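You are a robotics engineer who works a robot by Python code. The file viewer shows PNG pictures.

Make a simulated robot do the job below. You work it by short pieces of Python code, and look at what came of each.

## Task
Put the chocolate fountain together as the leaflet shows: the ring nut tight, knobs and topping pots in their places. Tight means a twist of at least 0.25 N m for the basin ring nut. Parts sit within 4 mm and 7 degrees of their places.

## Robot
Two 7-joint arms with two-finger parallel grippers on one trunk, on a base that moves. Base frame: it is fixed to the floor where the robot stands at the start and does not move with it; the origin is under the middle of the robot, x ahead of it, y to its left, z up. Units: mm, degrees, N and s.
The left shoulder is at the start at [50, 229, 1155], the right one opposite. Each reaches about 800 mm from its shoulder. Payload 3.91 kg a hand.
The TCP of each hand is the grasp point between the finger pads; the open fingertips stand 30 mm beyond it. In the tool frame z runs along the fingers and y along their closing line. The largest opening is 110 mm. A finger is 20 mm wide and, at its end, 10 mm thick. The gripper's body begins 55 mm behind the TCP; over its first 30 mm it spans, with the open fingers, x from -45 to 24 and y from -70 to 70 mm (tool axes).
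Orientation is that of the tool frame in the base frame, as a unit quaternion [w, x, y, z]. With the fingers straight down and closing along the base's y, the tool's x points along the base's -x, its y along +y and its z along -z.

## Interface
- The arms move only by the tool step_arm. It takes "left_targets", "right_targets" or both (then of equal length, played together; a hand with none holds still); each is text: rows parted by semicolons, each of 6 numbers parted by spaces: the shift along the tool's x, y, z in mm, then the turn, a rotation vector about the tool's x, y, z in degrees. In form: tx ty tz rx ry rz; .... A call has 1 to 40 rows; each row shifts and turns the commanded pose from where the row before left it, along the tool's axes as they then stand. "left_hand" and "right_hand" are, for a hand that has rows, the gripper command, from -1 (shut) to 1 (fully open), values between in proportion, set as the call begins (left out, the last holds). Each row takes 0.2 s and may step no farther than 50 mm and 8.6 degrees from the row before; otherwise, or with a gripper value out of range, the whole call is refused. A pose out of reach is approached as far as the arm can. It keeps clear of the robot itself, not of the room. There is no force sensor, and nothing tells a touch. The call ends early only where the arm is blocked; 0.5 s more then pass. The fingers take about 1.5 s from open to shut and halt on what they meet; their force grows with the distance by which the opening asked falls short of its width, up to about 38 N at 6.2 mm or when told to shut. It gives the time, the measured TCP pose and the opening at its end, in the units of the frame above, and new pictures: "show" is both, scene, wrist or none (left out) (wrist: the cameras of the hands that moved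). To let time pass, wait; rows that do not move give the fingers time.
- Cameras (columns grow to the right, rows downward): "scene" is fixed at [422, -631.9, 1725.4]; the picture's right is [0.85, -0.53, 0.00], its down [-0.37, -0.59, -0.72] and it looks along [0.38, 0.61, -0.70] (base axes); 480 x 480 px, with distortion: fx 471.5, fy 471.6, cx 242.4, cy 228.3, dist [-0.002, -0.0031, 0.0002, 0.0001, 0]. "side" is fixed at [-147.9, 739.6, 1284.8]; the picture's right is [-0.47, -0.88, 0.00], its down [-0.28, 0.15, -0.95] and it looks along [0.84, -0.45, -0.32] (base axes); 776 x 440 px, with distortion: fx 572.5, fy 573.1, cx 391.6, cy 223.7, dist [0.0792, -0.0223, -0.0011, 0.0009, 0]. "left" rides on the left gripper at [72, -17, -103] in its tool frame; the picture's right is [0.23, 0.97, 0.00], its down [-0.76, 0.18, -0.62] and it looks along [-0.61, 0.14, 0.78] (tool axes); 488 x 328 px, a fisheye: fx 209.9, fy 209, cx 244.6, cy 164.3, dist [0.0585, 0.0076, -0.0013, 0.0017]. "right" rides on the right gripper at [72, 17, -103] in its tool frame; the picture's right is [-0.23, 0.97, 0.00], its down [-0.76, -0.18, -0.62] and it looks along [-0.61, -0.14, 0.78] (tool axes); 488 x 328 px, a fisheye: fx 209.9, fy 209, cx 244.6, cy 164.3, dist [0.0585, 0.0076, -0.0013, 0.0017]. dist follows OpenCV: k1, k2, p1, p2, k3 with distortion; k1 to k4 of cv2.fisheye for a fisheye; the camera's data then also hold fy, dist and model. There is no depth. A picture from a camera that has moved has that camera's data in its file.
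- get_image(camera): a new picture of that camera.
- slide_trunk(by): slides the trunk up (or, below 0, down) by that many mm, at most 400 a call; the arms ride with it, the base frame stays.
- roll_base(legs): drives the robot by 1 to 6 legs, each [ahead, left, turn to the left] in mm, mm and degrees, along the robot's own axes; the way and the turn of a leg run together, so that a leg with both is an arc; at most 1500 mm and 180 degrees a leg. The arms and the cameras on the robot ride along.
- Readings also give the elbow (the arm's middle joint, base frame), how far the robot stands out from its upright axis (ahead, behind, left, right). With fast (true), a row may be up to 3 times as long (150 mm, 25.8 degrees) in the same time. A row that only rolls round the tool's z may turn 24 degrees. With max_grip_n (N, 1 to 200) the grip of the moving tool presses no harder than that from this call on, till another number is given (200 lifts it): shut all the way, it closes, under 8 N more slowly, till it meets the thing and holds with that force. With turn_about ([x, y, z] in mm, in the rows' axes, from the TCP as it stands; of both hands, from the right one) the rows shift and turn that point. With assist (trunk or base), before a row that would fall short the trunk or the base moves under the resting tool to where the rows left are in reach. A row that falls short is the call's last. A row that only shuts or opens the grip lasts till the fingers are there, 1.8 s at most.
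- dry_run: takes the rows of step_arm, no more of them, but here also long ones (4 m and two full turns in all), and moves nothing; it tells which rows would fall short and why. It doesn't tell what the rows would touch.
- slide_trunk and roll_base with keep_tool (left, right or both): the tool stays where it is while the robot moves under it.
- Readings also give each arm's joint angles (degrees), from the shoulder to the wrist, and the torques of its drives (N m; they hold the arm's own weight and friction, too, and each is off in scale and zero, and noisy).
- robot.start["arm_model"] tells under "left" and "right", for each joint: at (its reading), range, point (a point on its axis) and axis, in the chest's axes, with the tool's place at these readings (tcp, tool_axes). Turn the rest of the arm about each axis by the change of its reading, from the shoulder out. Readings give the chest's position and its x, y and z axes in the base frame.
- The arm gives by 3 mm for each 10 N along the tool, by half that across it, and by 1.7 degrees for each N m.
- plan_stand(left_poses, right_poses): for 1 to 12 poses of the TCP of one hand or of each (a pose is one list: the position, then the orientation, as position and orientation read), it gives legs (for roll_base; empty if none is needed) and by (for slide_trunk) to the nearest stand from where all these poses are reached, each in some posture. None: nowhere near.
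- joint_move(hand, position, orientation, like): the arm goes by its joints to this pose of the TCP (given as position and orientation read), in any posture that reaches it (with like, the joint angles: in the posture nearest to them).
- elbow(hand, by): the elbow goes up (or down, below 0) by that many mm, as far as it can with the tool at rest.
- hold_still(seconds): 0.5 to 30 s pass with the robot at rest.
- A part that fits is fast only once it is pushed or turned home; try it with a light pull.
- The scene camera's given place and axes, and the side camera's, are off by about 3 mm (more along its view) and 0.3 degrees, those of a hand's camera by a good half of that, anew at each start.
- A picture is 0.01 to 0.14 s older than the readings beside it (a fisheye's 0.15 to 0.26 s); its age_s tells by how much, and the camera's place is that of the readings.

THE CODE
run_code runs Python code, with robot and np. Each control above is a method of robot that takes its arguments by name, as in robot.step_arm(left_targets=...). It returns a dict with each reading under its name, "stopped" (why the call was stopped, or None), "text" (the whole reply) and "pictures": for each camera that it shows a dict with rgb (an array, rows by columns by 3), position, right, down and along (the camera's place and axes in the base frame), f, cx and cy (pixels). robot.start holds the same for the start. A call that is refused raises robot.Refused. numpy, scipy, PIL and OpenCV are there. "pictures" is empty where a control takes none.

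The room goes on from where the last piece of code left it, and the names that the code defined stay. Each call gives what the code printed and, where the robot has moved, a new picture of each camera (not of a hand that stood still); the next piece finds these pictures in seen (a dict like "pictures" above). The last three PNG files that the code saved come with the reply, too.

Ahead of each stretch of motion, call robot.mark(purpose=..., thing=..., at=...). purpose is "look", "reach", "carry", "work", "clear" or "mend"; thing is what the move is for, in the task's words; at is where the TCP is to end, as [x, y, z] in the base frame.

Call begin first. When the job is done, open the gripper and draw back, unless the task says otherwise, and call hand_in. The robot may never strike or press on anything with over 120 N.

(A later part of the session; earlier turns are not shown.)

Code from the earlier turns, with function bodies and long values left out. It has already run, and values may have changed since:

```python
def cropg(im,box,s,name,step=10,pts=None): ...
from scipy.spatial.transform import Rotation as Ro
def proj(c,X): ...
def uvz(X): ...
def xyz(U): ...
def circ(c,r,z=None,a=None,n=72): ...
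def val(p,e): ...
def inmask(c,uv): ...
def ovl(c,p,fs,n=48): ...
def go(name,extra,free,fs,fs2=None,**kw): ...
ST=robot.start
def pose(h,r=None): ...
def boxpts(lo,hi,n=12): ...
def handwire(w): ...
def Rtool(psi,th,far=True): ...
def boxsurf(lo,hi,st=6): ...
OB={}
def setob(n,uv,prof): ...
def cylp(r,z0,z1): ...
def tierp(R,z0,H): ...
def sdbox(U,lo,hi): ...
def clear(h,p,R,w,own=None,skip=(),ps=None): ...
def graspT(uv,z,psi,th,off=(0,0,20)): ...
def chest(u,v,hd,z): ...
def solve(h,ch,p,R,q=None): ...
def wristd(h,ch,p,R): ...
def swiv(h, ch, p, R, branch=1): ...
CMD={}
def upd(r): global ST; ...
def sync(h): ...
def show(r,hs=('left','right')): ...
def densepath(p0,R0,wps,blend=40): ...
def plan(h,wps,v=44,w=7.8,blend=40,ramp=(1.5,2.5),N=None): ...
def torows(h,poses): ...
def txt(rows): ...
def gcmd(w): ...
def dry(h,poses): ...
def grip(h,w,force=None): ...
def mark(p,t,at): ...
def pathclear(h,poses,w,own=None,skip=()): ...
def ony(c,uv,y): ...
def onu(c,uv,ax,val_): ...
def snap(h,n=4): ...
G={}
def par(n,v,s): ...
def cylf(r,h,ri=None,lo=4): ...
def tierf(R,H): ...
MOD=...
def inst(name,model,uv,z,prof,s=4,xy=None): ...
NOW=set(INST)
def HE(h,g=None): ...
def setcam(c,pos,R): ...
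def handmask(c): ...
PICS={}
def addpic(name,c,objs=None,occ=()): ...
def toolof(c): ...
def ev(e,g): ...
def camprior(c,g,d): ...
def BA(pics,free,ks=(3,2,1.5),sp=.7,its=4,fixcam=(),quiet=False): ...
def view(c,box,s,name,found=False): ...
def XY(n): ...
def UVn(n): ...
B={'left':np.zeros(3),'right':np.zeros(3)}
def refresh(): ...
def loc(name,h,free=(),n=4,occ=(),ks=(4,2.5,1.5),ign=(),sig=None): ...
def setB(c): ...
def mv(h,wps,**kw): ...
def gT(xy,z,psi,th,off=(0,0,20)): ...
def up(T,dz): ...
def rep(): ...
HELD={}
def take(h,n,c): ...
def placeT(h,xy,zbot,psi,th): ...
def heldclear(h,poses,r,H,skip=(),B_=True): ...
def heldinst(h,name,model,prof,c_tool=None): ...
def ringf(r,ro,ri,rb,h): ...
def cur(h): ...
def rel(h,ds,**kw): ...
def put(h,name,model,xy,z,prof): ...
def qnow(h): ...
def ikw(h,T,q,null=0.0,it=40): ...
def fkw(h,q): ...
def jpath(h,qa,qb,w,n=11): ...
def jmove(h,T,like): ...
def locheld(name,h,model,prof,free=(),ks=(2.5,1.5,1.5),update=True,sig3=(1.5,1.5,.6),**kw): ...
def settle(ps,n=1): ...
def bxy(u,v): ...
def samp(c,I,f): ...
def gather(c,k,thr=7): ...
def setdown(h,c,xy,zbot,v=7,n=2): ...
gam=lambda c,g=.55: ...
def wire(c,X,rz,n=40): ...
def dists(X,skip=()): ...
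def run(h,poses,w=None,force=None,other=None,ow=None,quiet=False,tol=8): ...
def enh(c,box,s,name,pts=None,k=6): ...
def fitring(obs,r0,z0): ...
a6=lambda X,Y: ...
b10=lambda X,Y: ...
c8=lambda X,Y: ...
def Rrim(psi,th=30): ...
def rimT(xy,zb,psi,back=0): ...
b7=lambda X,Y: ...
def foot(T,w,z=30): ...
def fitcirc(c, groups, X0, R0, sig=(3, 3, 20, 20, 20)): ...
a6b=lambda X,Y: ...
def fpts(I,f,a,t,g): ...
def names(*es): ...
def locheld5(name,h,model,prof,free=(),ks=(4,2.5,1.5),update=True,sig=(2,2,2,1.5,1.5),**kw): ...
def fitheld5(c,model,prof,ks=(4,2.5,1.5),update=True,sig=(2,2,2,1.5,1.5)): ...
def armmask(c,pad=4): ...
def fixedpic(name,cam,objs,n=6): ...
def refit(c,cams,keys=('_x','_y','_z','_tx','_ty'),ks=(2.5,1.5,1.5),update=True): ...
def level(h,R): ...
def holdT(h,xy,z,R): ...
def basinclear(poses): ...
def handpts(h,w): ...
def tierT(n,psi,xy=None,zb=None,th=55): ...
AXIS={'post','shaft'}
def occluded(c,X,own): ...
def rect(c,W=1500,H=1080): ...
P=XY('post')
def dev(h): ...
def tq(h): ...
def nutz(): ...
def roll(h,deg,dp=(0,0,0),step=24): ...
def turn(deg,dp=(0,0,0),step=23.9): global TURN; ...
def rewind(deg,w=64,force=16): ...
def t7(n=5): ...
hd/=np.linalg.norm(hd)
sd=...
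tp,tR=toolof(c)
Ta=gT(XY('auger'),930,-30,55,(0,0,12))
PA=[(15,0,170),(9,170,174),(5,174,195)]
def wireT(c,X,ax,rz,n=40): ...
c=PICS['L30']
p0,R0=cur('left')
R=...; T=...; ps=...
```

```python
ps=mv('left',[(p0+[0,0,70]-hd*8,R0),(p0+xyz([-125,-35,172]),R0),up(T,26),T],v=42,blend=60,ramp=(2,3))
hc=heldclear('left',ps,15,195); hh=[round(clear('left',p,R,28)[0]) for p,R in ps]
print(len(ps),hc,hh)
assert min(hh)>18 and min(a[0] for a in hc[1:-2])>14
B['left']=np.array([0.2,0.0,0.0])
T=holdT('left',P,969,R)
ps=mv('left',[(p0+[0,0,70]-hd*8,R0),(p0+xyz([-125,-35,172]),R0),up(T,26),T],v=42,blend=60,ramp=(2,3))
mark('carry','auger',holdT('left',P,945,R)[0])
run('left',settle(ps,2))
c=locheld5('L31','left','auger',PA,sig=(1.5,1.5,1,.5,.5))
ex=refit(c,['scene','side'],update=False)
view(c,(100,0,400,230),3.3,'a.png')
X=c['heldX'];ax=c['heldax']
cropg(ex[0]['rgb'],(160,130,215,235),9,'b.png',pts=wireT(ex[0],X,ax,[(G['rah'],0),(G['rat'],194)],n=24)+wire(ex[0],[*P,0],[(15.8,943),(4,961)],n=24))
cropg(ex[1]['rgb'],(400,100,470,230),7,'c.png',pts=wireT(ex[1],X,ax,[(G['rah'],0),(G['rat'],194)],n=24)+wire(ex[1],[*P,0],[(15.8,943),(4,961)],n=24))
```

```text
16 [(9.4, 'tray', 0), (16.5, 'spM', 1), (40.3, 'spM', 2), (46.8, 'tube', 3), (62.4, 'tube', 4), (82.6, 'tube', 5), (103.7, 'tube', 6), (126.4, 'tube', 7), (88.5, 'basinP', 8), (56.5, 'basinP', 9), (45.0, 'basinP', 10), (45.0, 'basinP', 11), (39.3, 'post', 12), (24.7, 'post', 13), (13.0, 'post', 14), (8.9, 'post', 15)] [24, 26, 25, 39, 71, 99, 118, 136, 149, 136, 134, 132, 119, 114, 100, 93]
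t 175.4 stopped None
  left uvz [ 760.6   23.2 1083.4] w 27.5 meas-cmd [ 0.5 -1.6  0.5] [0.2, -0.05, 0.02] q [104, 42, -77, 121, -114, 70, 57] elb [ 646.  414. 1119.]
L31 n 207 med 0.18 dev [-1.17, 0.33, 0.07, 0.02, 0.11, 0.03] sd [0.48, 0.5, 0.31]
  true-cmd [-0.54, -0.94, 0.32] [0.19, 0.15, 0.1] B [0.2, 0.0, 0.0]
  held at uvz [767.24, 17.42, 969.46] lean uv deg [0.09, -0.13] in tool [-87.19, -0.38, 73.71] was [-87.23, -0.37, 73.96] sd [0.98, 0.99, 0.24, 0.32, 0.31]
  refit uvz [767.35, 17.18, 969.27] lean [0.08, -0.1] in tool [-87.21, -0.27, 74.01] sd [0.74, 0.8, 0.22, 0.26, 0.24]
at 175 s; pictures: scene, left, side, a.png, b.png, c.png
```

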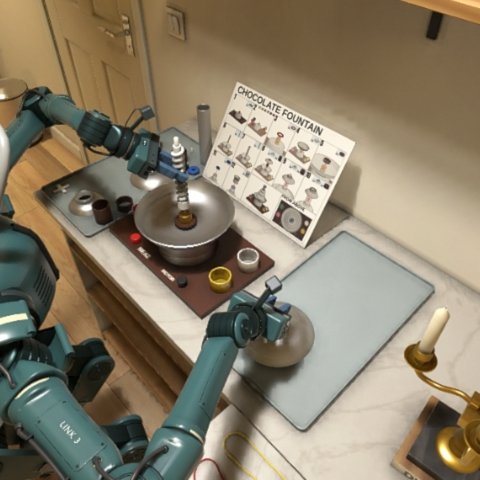

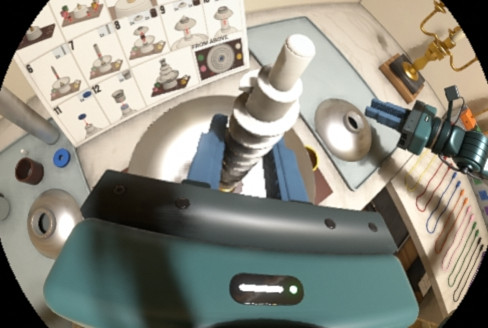

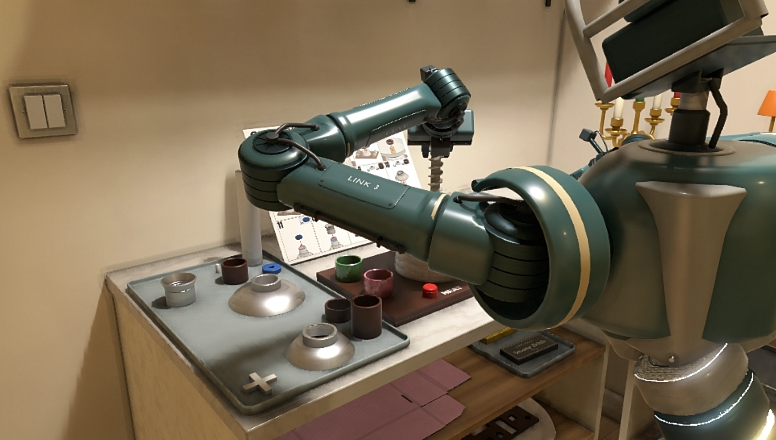

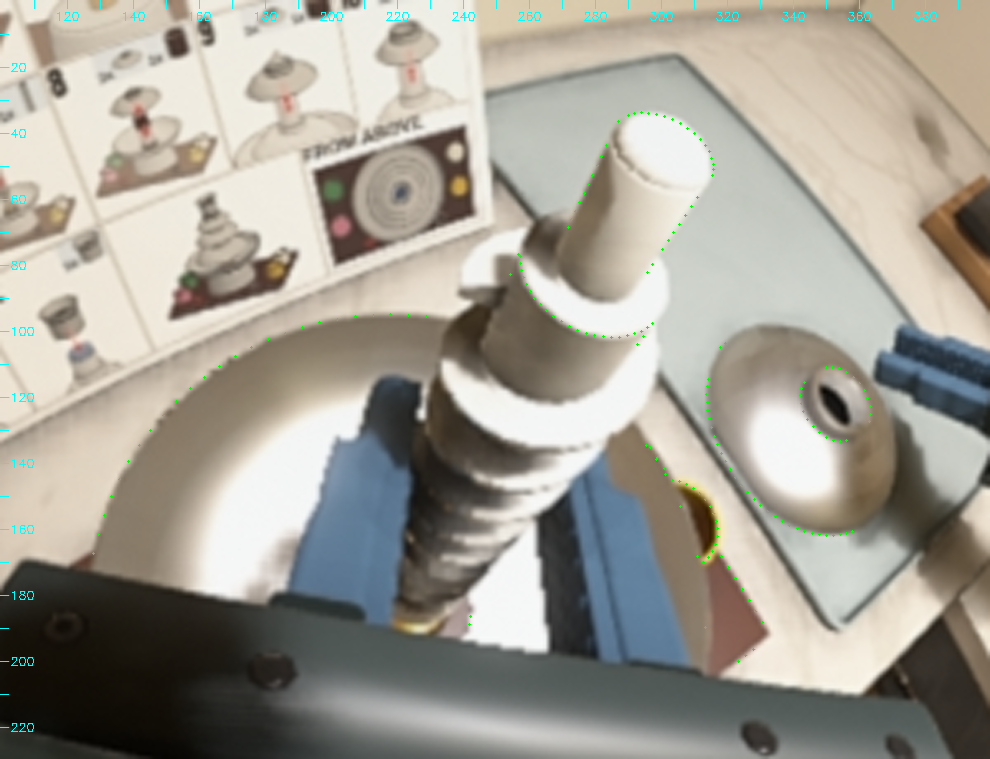

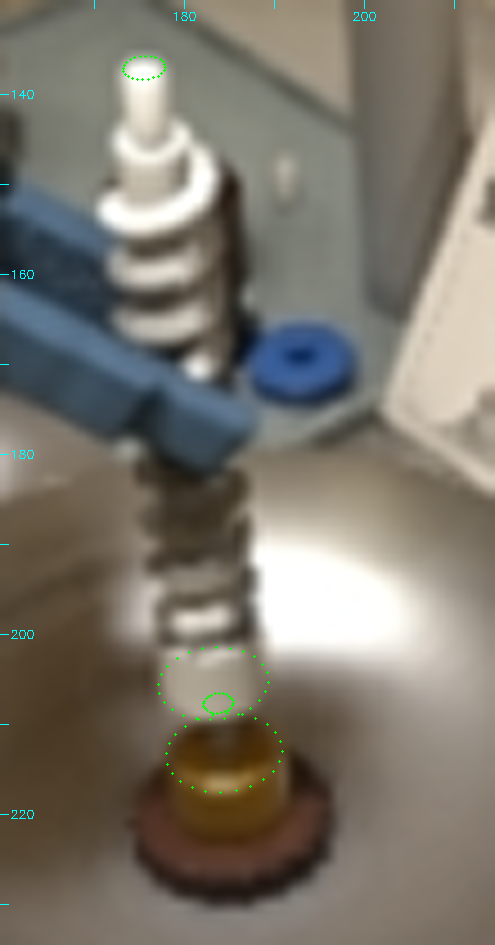

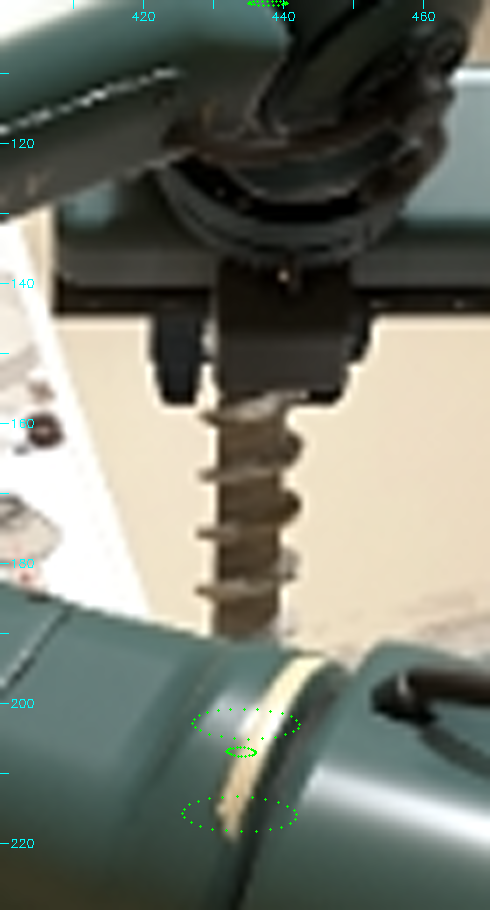

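```python
OB['peg']=(XY('auger'),[(5,823,845)])
cr=loc('R31','right',n=8)
Wp=lambda cc: wire(cc,[*P,0],[(15.8,943),(4.08,945),(4.08,961),(27,G['nutP_z']+12)],n=30)
cropg(gam(cr,.6),(0,95,50,165),14,'a.png',pts=wireT(cr,X,ax,[(G['rah'],0)],n=30)+Wp(cr))
s=fixedpic('scB','scene',set(NOW),n=16)
cropg(gam(s,.6),(168,192,202,234),24,'b.png',pts=wireT(s,X,ax,[(G['rah'],0)],n=30)+Wp(s))
cropg(gam(c,.6),(205,160,260,200),18,'c.png',pts=wireT(c,X,ax,[(G['rah'],0)],n=50)+wire(c,[*P,0],[(15.8,943),(27,G['nutP_z']+12)],n=60))
```

```text
R31 n 347 med 0.20 dev [-1.07, -0.11, -1.17, -0.08, 0.06, 0.09] sd [0.28, 0.27, 0.29]
  true-cmd [0.35, -0.43, -1.49] [-0.06, 0.03, -0.08] B [0.0, 0.6, -0.6]
at 175 s; pictures: a.png, b.png, c.png
```

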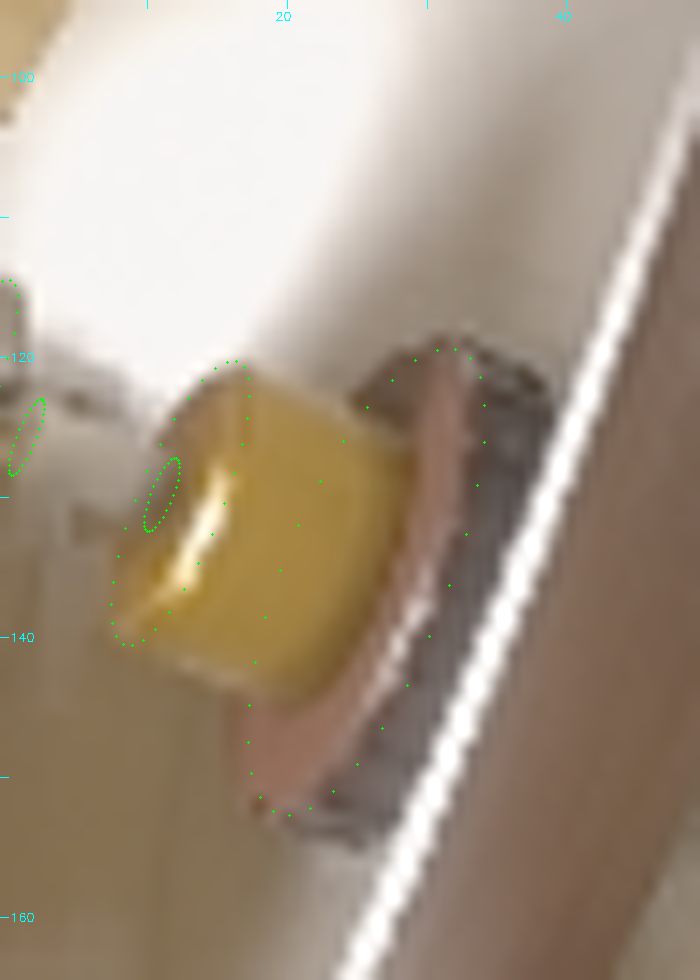

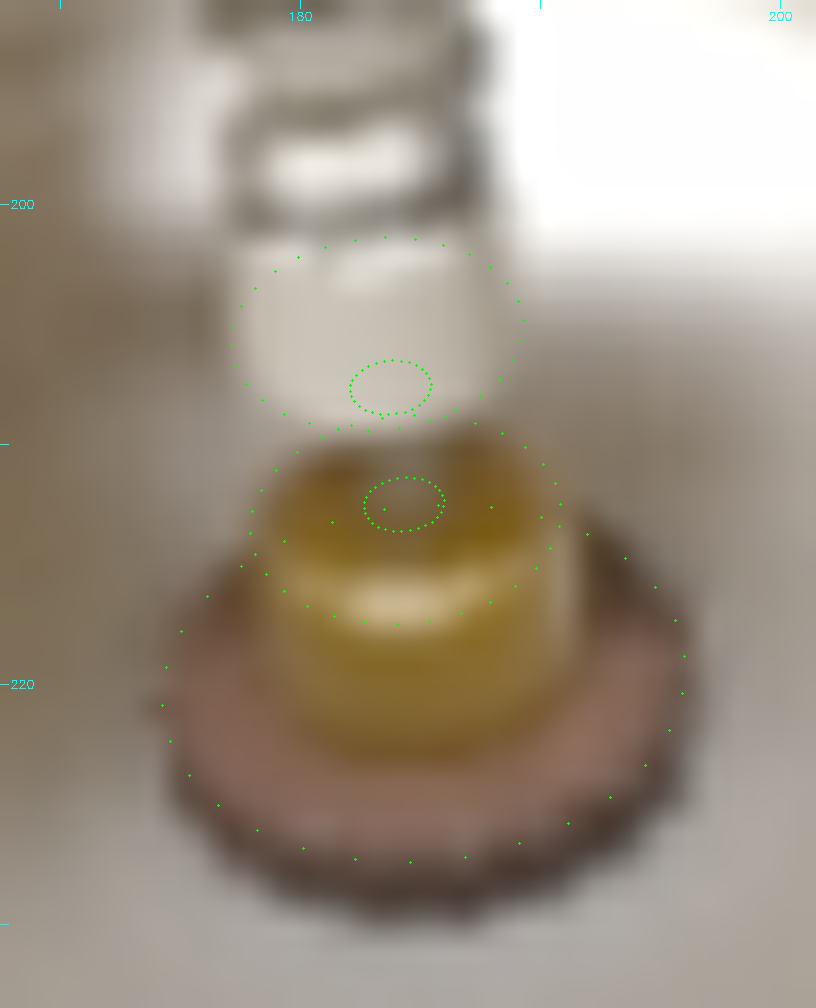

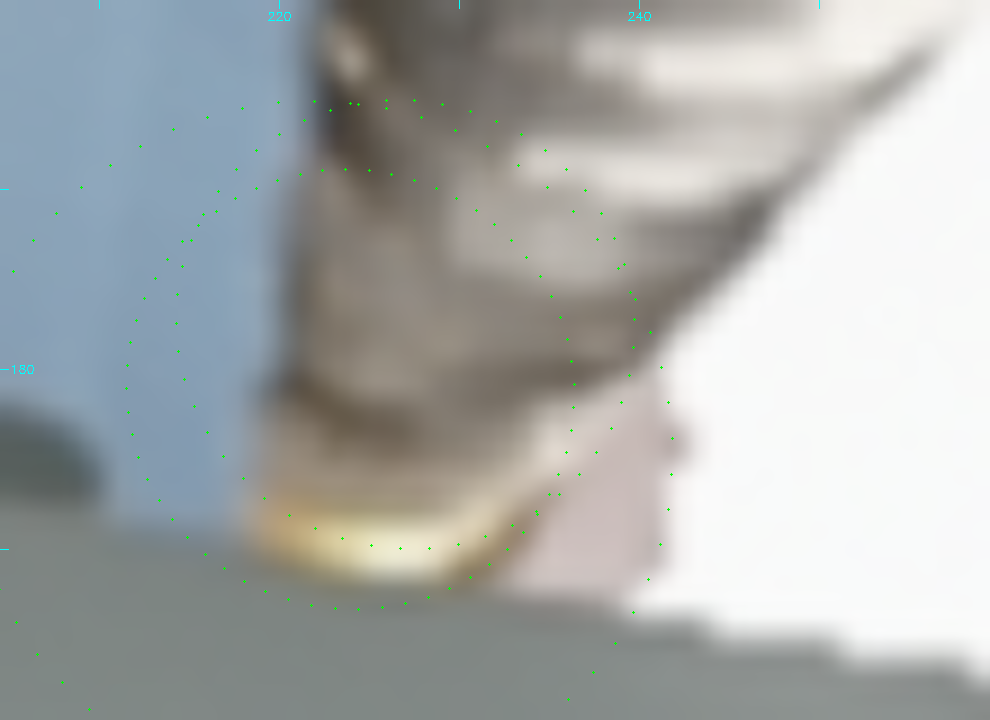

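```python
d=xyz([1.25,0.35,0])
ps=rel('left',[d+[0,0,-2],d+[0,0,-11]],v=4,blend=2,ramp=(1.2,1.0))
d0=dev('left')[0]
r=run('left',ps,tol=20); d1=dev('left')[0]; print(d0,d1,tq('left'))
if d1[2]<2:
    ps=rel('left',[[0,0,-(969.3-11-944.2)]],v=5,ramp=(.8,1.5))
    r=run('left',settle(ps,1),tol=20); print(dev('left'),tq('left'))
c=locheld5('L32','left','auger',PA,sig=(1.5,1.5,1,.5,.5))
ex=refit(c,['scene','side'],update=False)
X=c['heldX'];ax=c['heldax']
cr=snap('right',8); cr=loc('R32','right',n=8)
cropg(gam(cr,.6),(0,95,50,165),14,'a.png',pts=wireT(cr,X,ax,[(G['rah'],0)],n=30)+Wp(cr))
s=ex[0]
cropg(gam(s,.6),(168,192,202,234),20,'b.png',pts=wireT(s,X,ax,[(G['rah'],0)],n=30)+Wp(s))
```

```text
t 176.5 stopped None
  left uvz [ 760.7   25.1 1071.2] w 27.5 meas-cmd [-1.  -0.2 -0.7] [-0.09, 0.23, -0.07] q [102, 42, -78, 122, -116, 70, 58] elb [ 647.  418. 1112.]
[ 0.1 -1.6  0.5] [-1.  -0.  -0.7] [10.6  0.7  5.8 -2.2 -0.9 -0.2 -0.2]
t 177.5 stopped None
  left uvz [ 761.9   24.6 1059.5] w 27.5 meas-cmd [ 0.3 -0.5  1.7] [-0.08, -0.14, -0.0] q [101, 43, -78, 123, -118, 69, 59] elb [ 645.  417. 1104.]
(array([ 0.2, -0.6,  1.7]), array([-0. ,  0.2, -0. ])) [ 7.8  0.9  3.4 -1.4 -0.2  0.4 -0.2]
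L32 n 208 med 0.18 dev [-1.75, 0.04, -0.36, 0.02, 0.16, 0.03] sd [0.46, 0.46, 0.29]
  true-cmd [-0.91, -0.26, 2.24] [-0.09, 0.03, 0.06] B [0.2, 0.0, 0.0]
  held at uvz [768.5, 17.95, 946.32] lean uv deg [0.02, 0.15] in tool [-87.17, -0.48, 73.75] was [-87.19, -0.38, 73.71] sd [0.97, 0.99, 0.23, 0.32, 0.31]
  refit uvz [768.5, 17.8, 946.13] lean [0.04, 0.16] in tool [-87.27, -0.37, 73.94] sd [0.84, 0.92, 0.22, 0.3, 0.27]
R32 n 345 med 0.19 dev [-0.93, -0.17, -1.17, -0.07, 0.07, 0.08] sd [0.28, 0.27, 0.3]
  true-cmd [0.15, -0.62, -1.18] [-0.04, -0.01, -0.09] B [0.0, 0.6, -0.6]
at 178 s; pictures: scene, left, side, a.png, b.png
```

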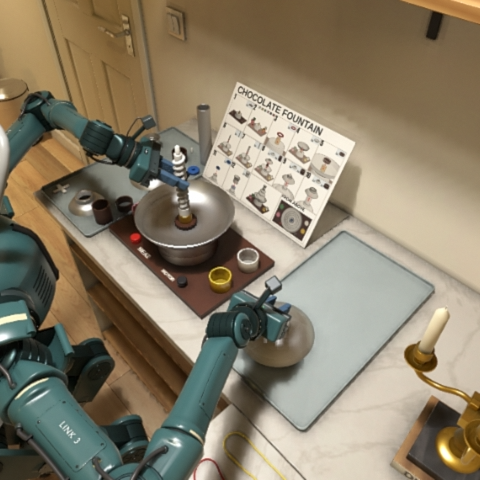

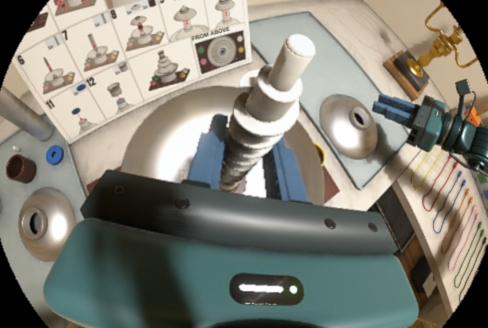

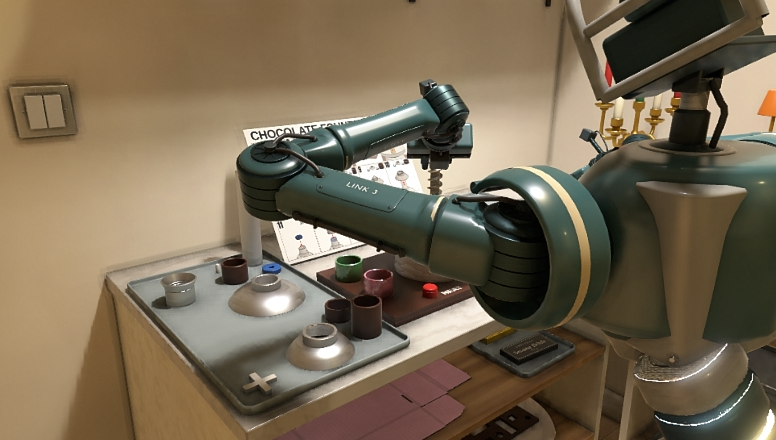

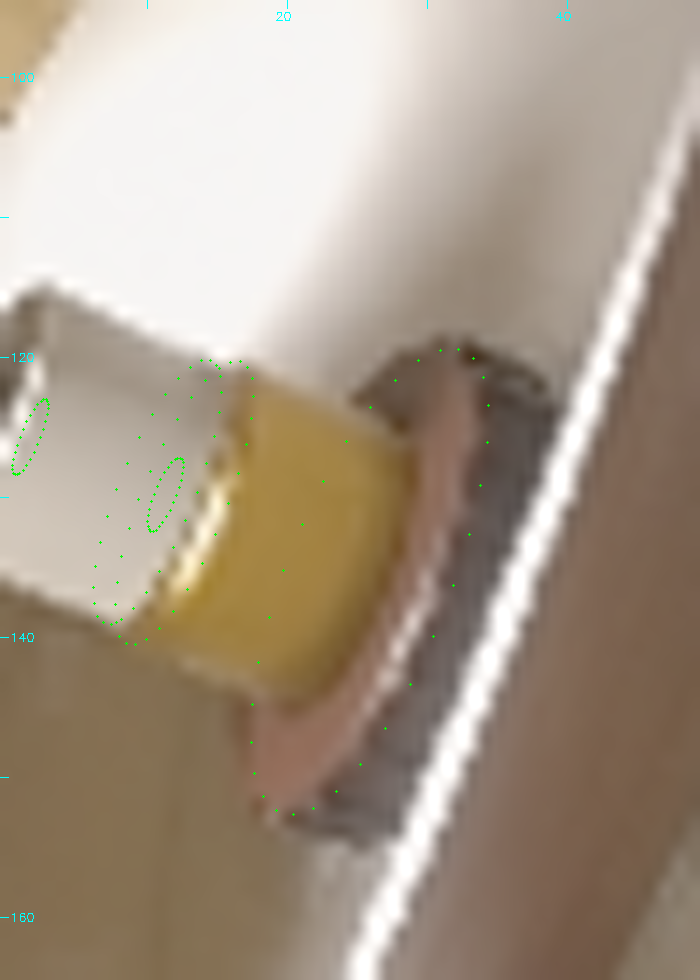

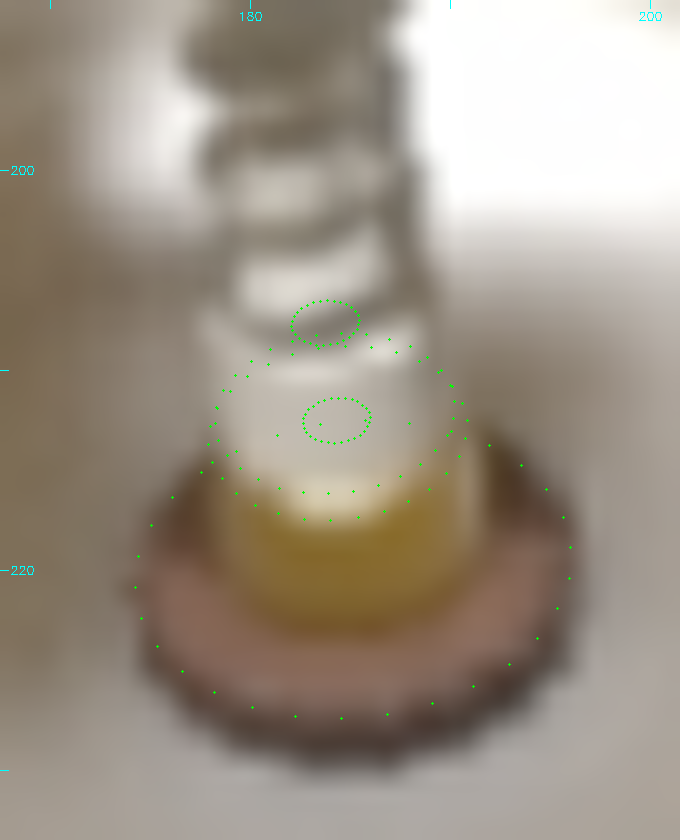

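```python
PP=P.copy()
par('augerP_z',945.5,1); NOW.discard('auger')
put('left','augerP','auger',P,'augerP_z',PA); AXIS.add('augerP')
CH=(np.array(ST['chest position']),np.array(ST['chest axes']).T)
for z in (945,975):
 for th in (55,65):
  for psi in (-10,-25,-35,-45,-55):
    T=gT(XY('tube'),z,psi,th,(0,0,16))
    s=swiv('left',CH,*T)
    print(z,th,psi,'clear',[(round(a,1),b) for a,b in [clear('left',*T,52,own='tube')]],'wr',round(wristd('left',CH,*T)),None if s is None else (round(s[0]),s[1].astype(int).tolist()))
```

```text
945 55 -10 clear [(8.7, 'fin-leaflet')] wr 503 (41, [87, 52, -84, 77, -123, 45, 38])
945 55 -25 clear [(7.2, 'fin-leaflet')] wr 520 (64, [83, 53, -78, 71, -100, 41, 5])
945 55 -35 clear [(11.9, 'fin-leaflet')] wr 539 (62, [81, 52, -72, 64, -84, 44, -19])
945 55 -45 clear [(15.1, 'fin-leaflet')] wr 562 (52, [80, 49, -68, 54, -72, 52, -40])
945 55 -55 clear [(18.1, 'fin-leaflet')] wr 588 (37, [82, 43, -66, 39, -64, 63, -58])
945 65 -10 clear [(8.7, 'fin-leaflet')] wr 486 (24, [78, 55, -76, 82, -140, 39, 48])
945 65 -25 clear [(8.2, 'fin-leaflet')] wr 506 (58, [78, 57, -75, 76, -106, 28, 10])
945 65 -35 clear [(11.9, 'fin-leaflet')] wr 527 (67, [75, 55, -69, 69, -80, 32, -24])
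945 65 -45 clear [(16.0, 'fin-leaflet')] wr 552 (56, [73, 52, -63, 58, -64, 43, -47])
945 65 -55 clear [(18.4, 'fin-leaflet')] wr 582 (41, [76, 46, -60, 43, -56, 57, -64])
975 55 -10 clear [(12.6, 'fin-leaflet')] wr 504 (44, [91, 52, -84, 76, -120, 48, 36])
975 55 -25 clear [(17.9, 'fin-leaflet')] wr 522 (65, [87, 53, -77, 70, -99, 44, 4])
975 55 -35 clear [(22.5, 'fin-leaflet')] wr 540 (61, [85, 52, -72, 63, -84, 47, -18])
975 55 -45 clear [(26.1, 'fin-leaflet')] wr 563 (51, [84, 48, -68, 53, -73, 55, -38])
975 55 -55 clear [(28.8, 'body-tube')] wr 589 (37, [86, 42, -66, 39, -65, 65, -56])
975 65 -10 clear [(12.5, 'fin-leaflet')] wr 486 (29, [83, 55, -79, 82, -135, 41, 46])
975 65 -25 clear [(18.4, 'fin-leaflet')] wr 505 (59, [81, 57, -75, 76, -105, 31, 9])
975 65 -35 clear [(21.2, 'fin-leaflet')] wr 526 (67, [78, 55, -69, 69, -81, 35, -21])
975 65 -45 clear [(25.0, 'fin-leaflet')] wr 552 (56, [77, 52, -63, 58, -66, 45, -44])
975 65 -55 clear [(28.5, 'fin-leaflet')] wr 581 (42, [79, 46, -60, 44, -58, 59, -61])
at 178 s; pictures: none, as the robot has not moved
```

```python
B['left']=np.array([-0.3,0.5,-0.5])
Tt=gT(XY('tube'),960,-40,50,(0,0,19))
print(clear('left',*Tt,54,own='tube'),wristd('left',CH,*Tt))
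Tpre=(Tt[0]-Tt[1][:,2]*52,Tt[1])
p0,R0=cur('left'); hd=Tt[1][:,2]*[1,1,0]; hd/=np.linalg.norm(hd)
ps=mv('left',[(p0-R0[:,2]*65,R0),(Tpre[0]-hd*55+[0,0,25],Tt[1]),Tpre],v=46,blend=45,ramp=(2.5,2.5))
cl=[(round(a),b) for a,b in [clear('left',p,R,56) for p,R in ps]]
print(len(ps),cl,dry('left',ps))
assert min(a for a,b in cl[3:])>14
mark('clear','auger',p0-R0[:,2]*65)
grip('left',56)
mark('reach','steel tube',Tt[0])
run('left',settle(ps,1))
c=loc('L33','left',free=['tube_x','tube_y'])
print(UVn('tube'))
view(c,(120,0,400,240),3.5,'a.png')
s=fixedpic('scC','scene',set(NOW),n=10); d_=fixedpic('siC','side',set(NOW),n=10)
cropg(s['rgb'],(160,130,215,235),9,'b.png',pts=wire(s,[*P,945.5],[(G['rah'],0),(G['rat'],194)],n=24))
cropg(d_['rgb'],(400,100,470,230),7,'c.png',pts=wire(d_,[*P,945.5],[(G['rah'],0),(G['rat'],194)],n=24))
```

```text
(19.762922669447057, 'fin-leaflet') 556.4413024364164
13 [(12, 'fin-augerP'), (13, 'fin-augerP'), (17, 'fin-augerP'), (35, 'fin-augerP'), (73, 'fin-augerP'), (92, 'fin-basinP'), (99, 'fin-basinP'), (97, 'fin-tube'), (70, 'fin-tube'), (60, 'fin-tube'), (44, 'fin-tube'), (23, 'fin-tube'), (17, 'fin-tube')] every row is in reach
t 178.5 stopped None
  left uvz [ 762.8   24.7 1055.6] w 56.4 meas-cmd [ 1.2 -0.2 -2.2] [-0.13, -0.12, 0.1] q [100, 43, -78, 123, -119, 69, 59] elb [ 650.  420. 1104.]
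t 181.5 stopped None
  left uvz [1002.   307.9 1005.7] w 56.4 meas-cmd [-1.   1.2 -0.4] [-0.04, 0.06, 0.04] q [91, 56, -76, 65, -77, 57, -24] elb [ 613.  479. 1059.]
L33 n 335 med 0.54 dev [-0.88, 0.54, -0.37, 0.08, 0.04, 0.01] sd [0.47, 0.42, 0.32]
  true-cmd [-0.66, 1.68, -0.18] [0.04, 0.06, 0.05] B [-0.3, 0.5, -0.5]
[1044.3  271.7]
at 182 s; pictures: scene, left, side, a.png, b.png, c.png
```

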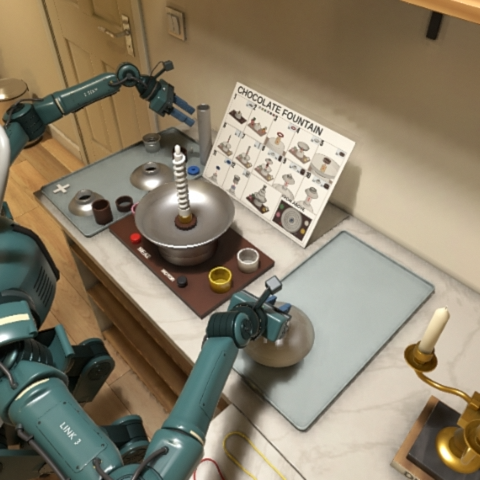

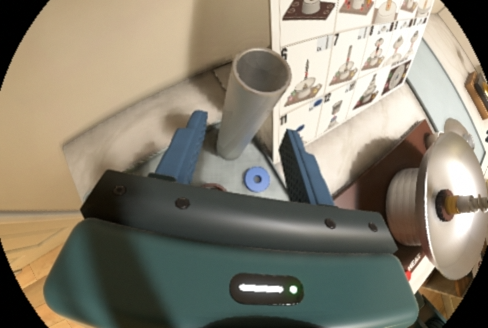

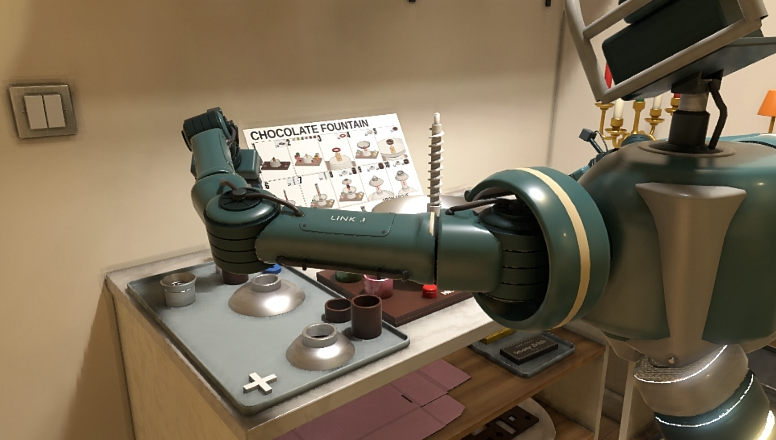

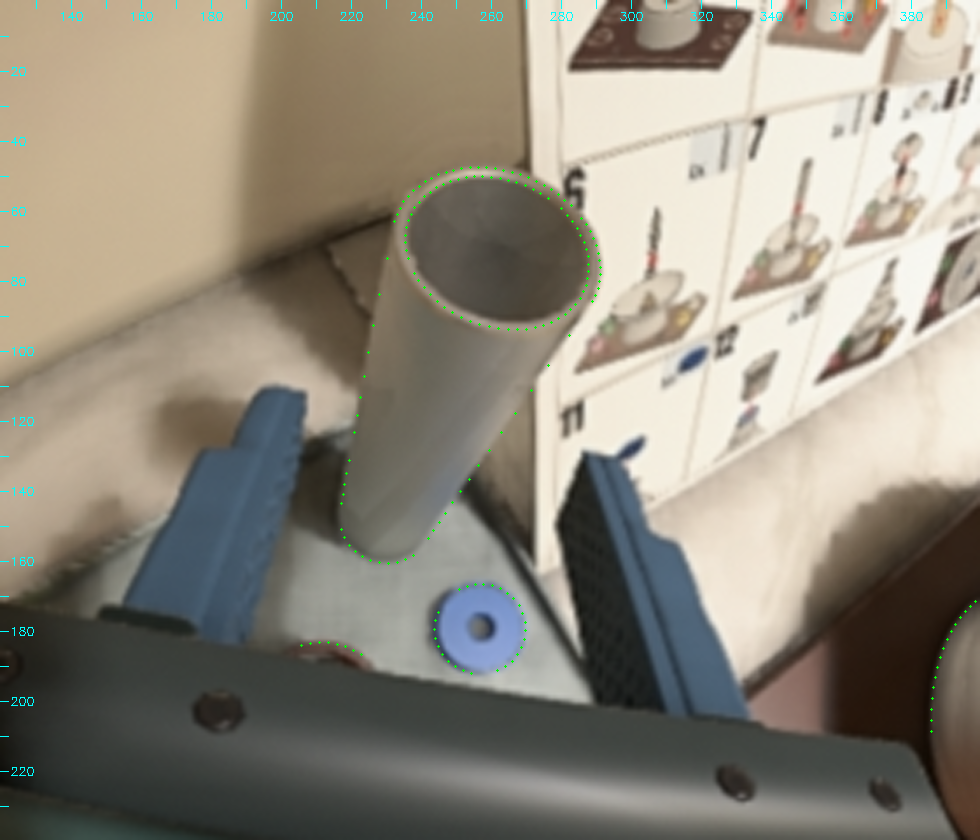

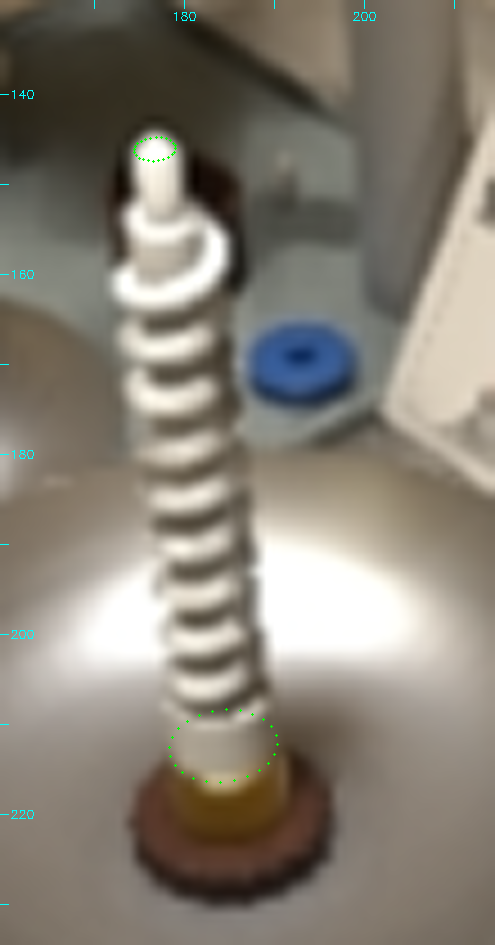

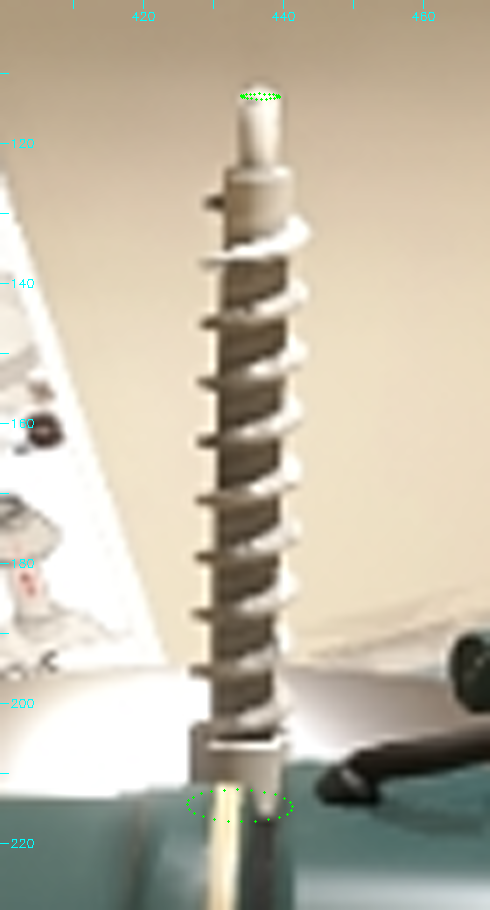

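```python
B['left']=np.array([-0.5,1.0,-0.5]); refresh()
Tt=gT(XY('tube'),960,-40,50,(0,0,19))
ps=mv('left',[Tt],v=20,ramp=(1.5,2))
print(len(ps),pathclear('left',ps,56,own='tube'))
run('left',ps)
grip('left',0,force=200)
c=loc('L34','left',ign=['tube'])
take('left','tube',c)
PT=[(20,0,195)]
c=locheld5('L35','left','tube',PT)
view(c,(170,30,380,230),5,'a.png')
cropg(gam(c,.7),(205,150,275,205),14,'b.png',pts=wireT(c,c['heldX'],c['heldax'],[(20,0)],n=50))
```

```text
5 (20.2, 'fin-leaflet', 4)
t 182.9 stopped None
  left uvz [1035.   279.8  970.9] w 56.4 meas-cmd [ 1.5  0.2 -1.8] [-0.14, 0.08, -0.0] q [88, 49, -76, 56, -77, 53, -27] elb [ 637.  444. 1050.]
t 183.9 stopped None
  left uvz [1035.   279.7  970.8] w 38.9 meas-cmd [ 1.5  0.1 -1.9] [-0.04, 0.06, 0.04] q [88, 49, -76, 56, -77, 53, -27] elb [ 637.  444. 1050.]
L34 n 84 med 0.47 dev [-0.51, 0.08, 0.23, 0.06, -0.03, -0.04] sd [0.56, 0.64, 0.51]
  true-cmd [0.59, 0.4, -1.32] [-0.01, 0.09, 0.05] B [-0.5, 1.0, -0.5]
held offset [-105.1   -0.1  105.8]
L35 n 85 med 0.48 dev [-0.51, 0.08, 0.23, 0.06, -0.03, -0.04] sd [0.56, 0.64, 0.51]
  true-cmd [0.59, 0.41, -1.32] [-0.01, 0.09, 0.05] B [-0.5, 1.0, -0.5]
  held at uvz [1045.65, 271.88, 824.47] lean uv deg [-0.55, 0.11] in tool [-103.29, -1.15, 105.44] was [-105.13, -0.13, 105.83] sd [0.4, 0.64, 0.21, 0.19, 0.13]
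at 184 s; pictures: scene, left, side, a.png, b.png
```

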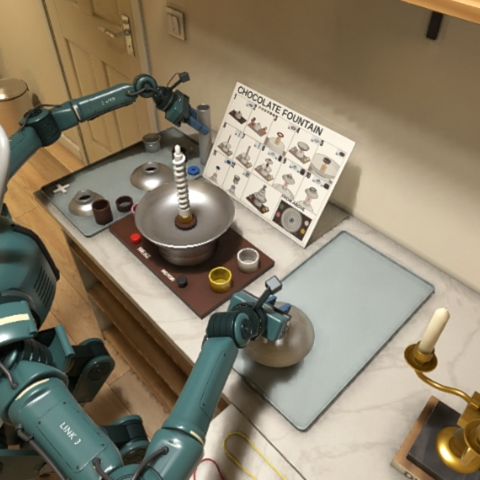

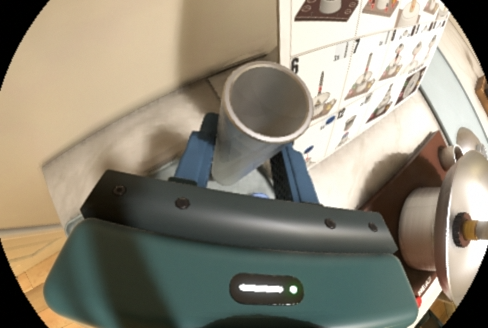

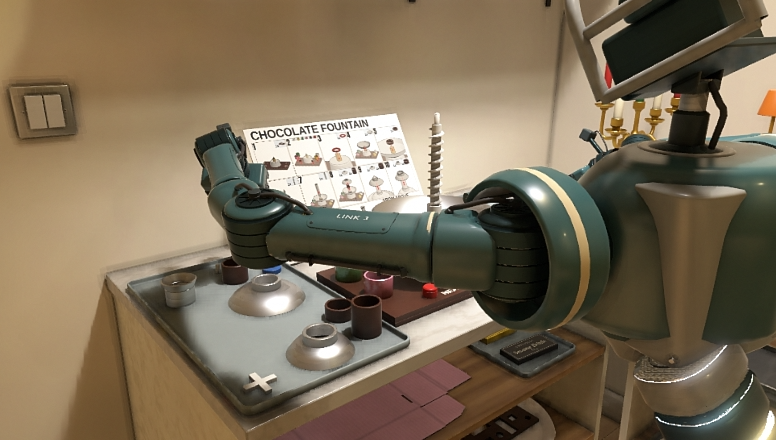

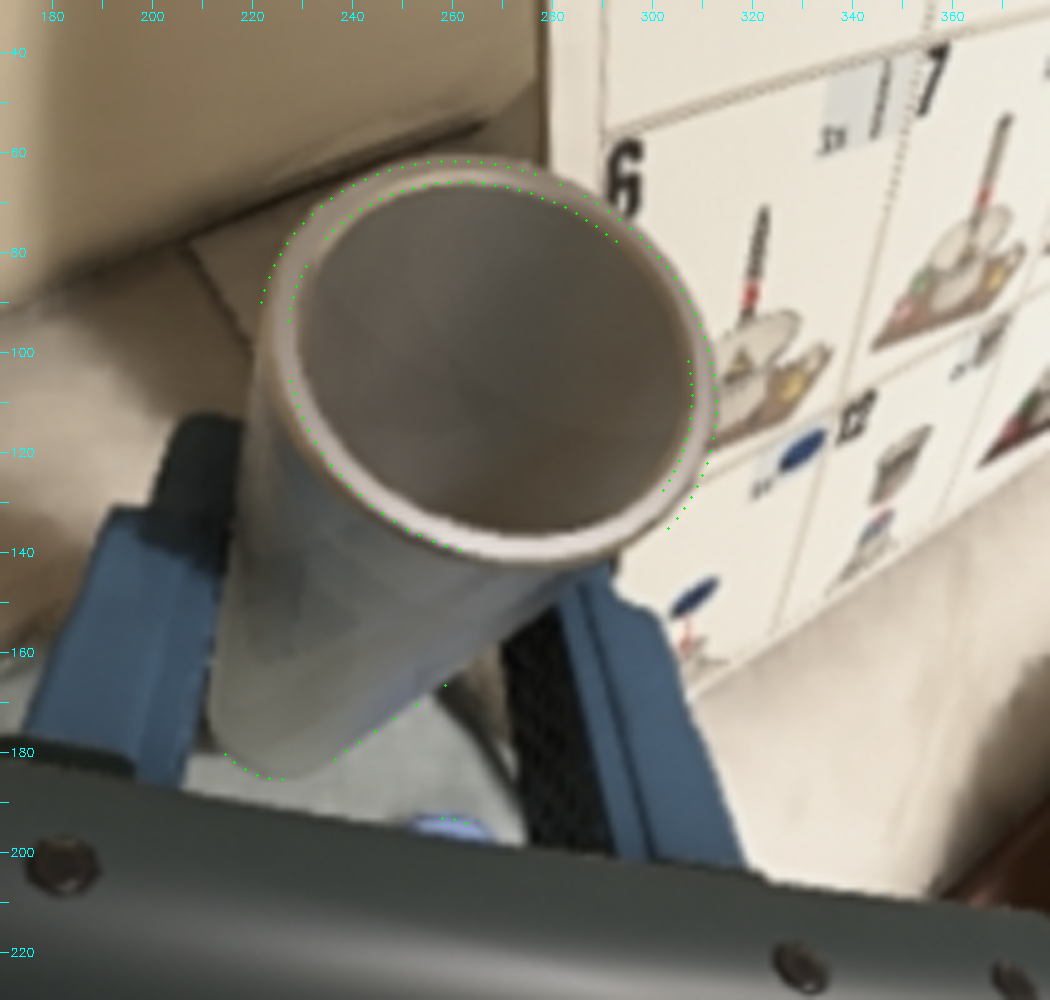

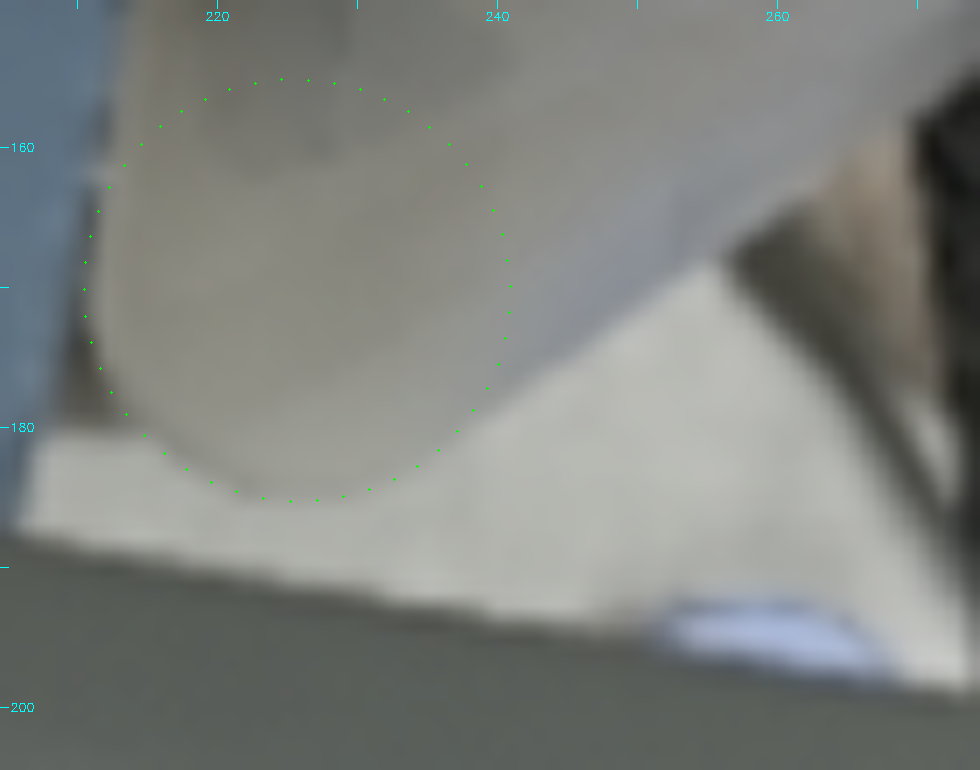

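```python
c=PICS['L35']; tp,tR=toolof(c)
HELD['left']['o']=tR.T@(np.r_[XY('tube'),G['ZT']]-tp); HELD['left']['ax']=tR.T@np.array([0,0,1.])
par('rti',17,.5); par('ht',195,1.0); par('rto',20,.4)
MOD['tube']=[('far','rto','ht'),('near','rt','0'),('sil','rt','4','ht-4'),('in','rti','ht')]
hn='HL35'
for k,v,s in zip([hn+a for a in('_x','_y','_z','_tx','_ty')],[*XY('tube'),G['ZT'],0,0],(1.5,1.5,.2,1,1)): par(k,v,s)
sd=BA(['L35','L33','L28'],[hn+a for a in('_x','_y','_z','_tx','_ty')]+['rti','ht','rto'],ks=(3,2,1.5),fixcam=['L35'])
print({k:(round(G[k],2),round(v,2)) for k,v in sd.items()})
X=np.array([G[hn+a] for a in('_x','_y','_z')]); ax=Ro.from_rotvec(np.radians([G[hn+'_tx'],G[hn+'_ty'],0])).apply([0,0,1.])
print(uvz(X),np.degrees(uvz(ax*1000)[:2]/1000)); HELD['left']['o']=tR.T@(X-tp); HELD['left']['ax']=tR.T@ax; print(HELD)
view(c,(170,30,380,230),4.5,'a.png')
p0,R0=cur('left')
R=level('left',Rtool(-42,50)); B['left']=np.array([0,0.,0]); T=holdT('left',P,1150,R)
ps=mv('left',[(p0+[0,0,90]-hd*0+xyz([-6,6,0]),R0),(p0+xyz([-110,0,300]),R0),up(T,22),T],v=42,blend=70,ramp=(2,3))
hc=heldclear('left',ps,20,195); hh=[round(clear('left',p,R,40)[0]) for p,R in ps]
print(len(ps),hc,hh,dry('left',ps))
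```

```text
L35 n 227 med 0.27 dev [-0.51, 0.08, 0.23, 0.06, -0.03, -0.04] sd [0.0, 0.0, 0.0]
L33 n 328 med 0.41 dev [-0.86, 0.31, -0.26, 0.11, 0.04, -0.0] sd [0.31, 0.19, 0.27]
L28 n 333 med 0.24 dev [-1.23, 0.75, -0.12, -0.08, 0.01, -0.03] sd [0.28, 0.17, 0.21]
{'HL35_x': (np.float64(971.97), np.float64(0.37)), 'HL35_y': (np.float64(471.14), np.float64(0.56)), 'HL35_z': (np.float64(822.93), np.float64(0.18)), 'HL35_tx': (np.float64(0.13), np.float64(0.17)), 'HL35_ty': (np.float64(-0.26), np.float64(0.12)), 'rti': (np.float64(16.85), np.float64(0.06)), 'ht': (np.float64(196.26), np.float64(0.18)), 'rto': (np.float64(20.04), np.float64(0.08))}
[1045.4  271.6  822.9] [-0.3 -0.1]
{'left': {'n': 'tube', 'o': array([-104.4,   -0.8,  106.5]), 'ax': array([ 0.8,  0. , -0.6])}}
18 [(10.3, 'tray', 0), (29.5, 'leaflet', 1), (31.7, 'leaflet', 2), (32.2, 'leaflet', 3), (42.6, 'leaflet', 4), (73.4, 'leaflet', 5), (107.1, 'leaflet', 6), (141.4, 'leaflet', 7), (175.5, 'leaflet', 8), (204.2, 'leaflet', 9), (174.9, 'augerP', 10), (136.5, 'augerP', 11), (99.9, 'augerP', 12), (65.4, 'augerP', 13), (32.8, 'augerP', 14), (26.0, 'augerP', 15), (22.1, 'augerP', 16), (17.8, 'augerP', 17)] [22, 38, 57, 66, 99, 127, 145, 164, 187, 210, 210, 183, 162, 149, 146, 148, 138, 132] every row is in reach
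at 184 s; pictures: scene, side, a.png
```

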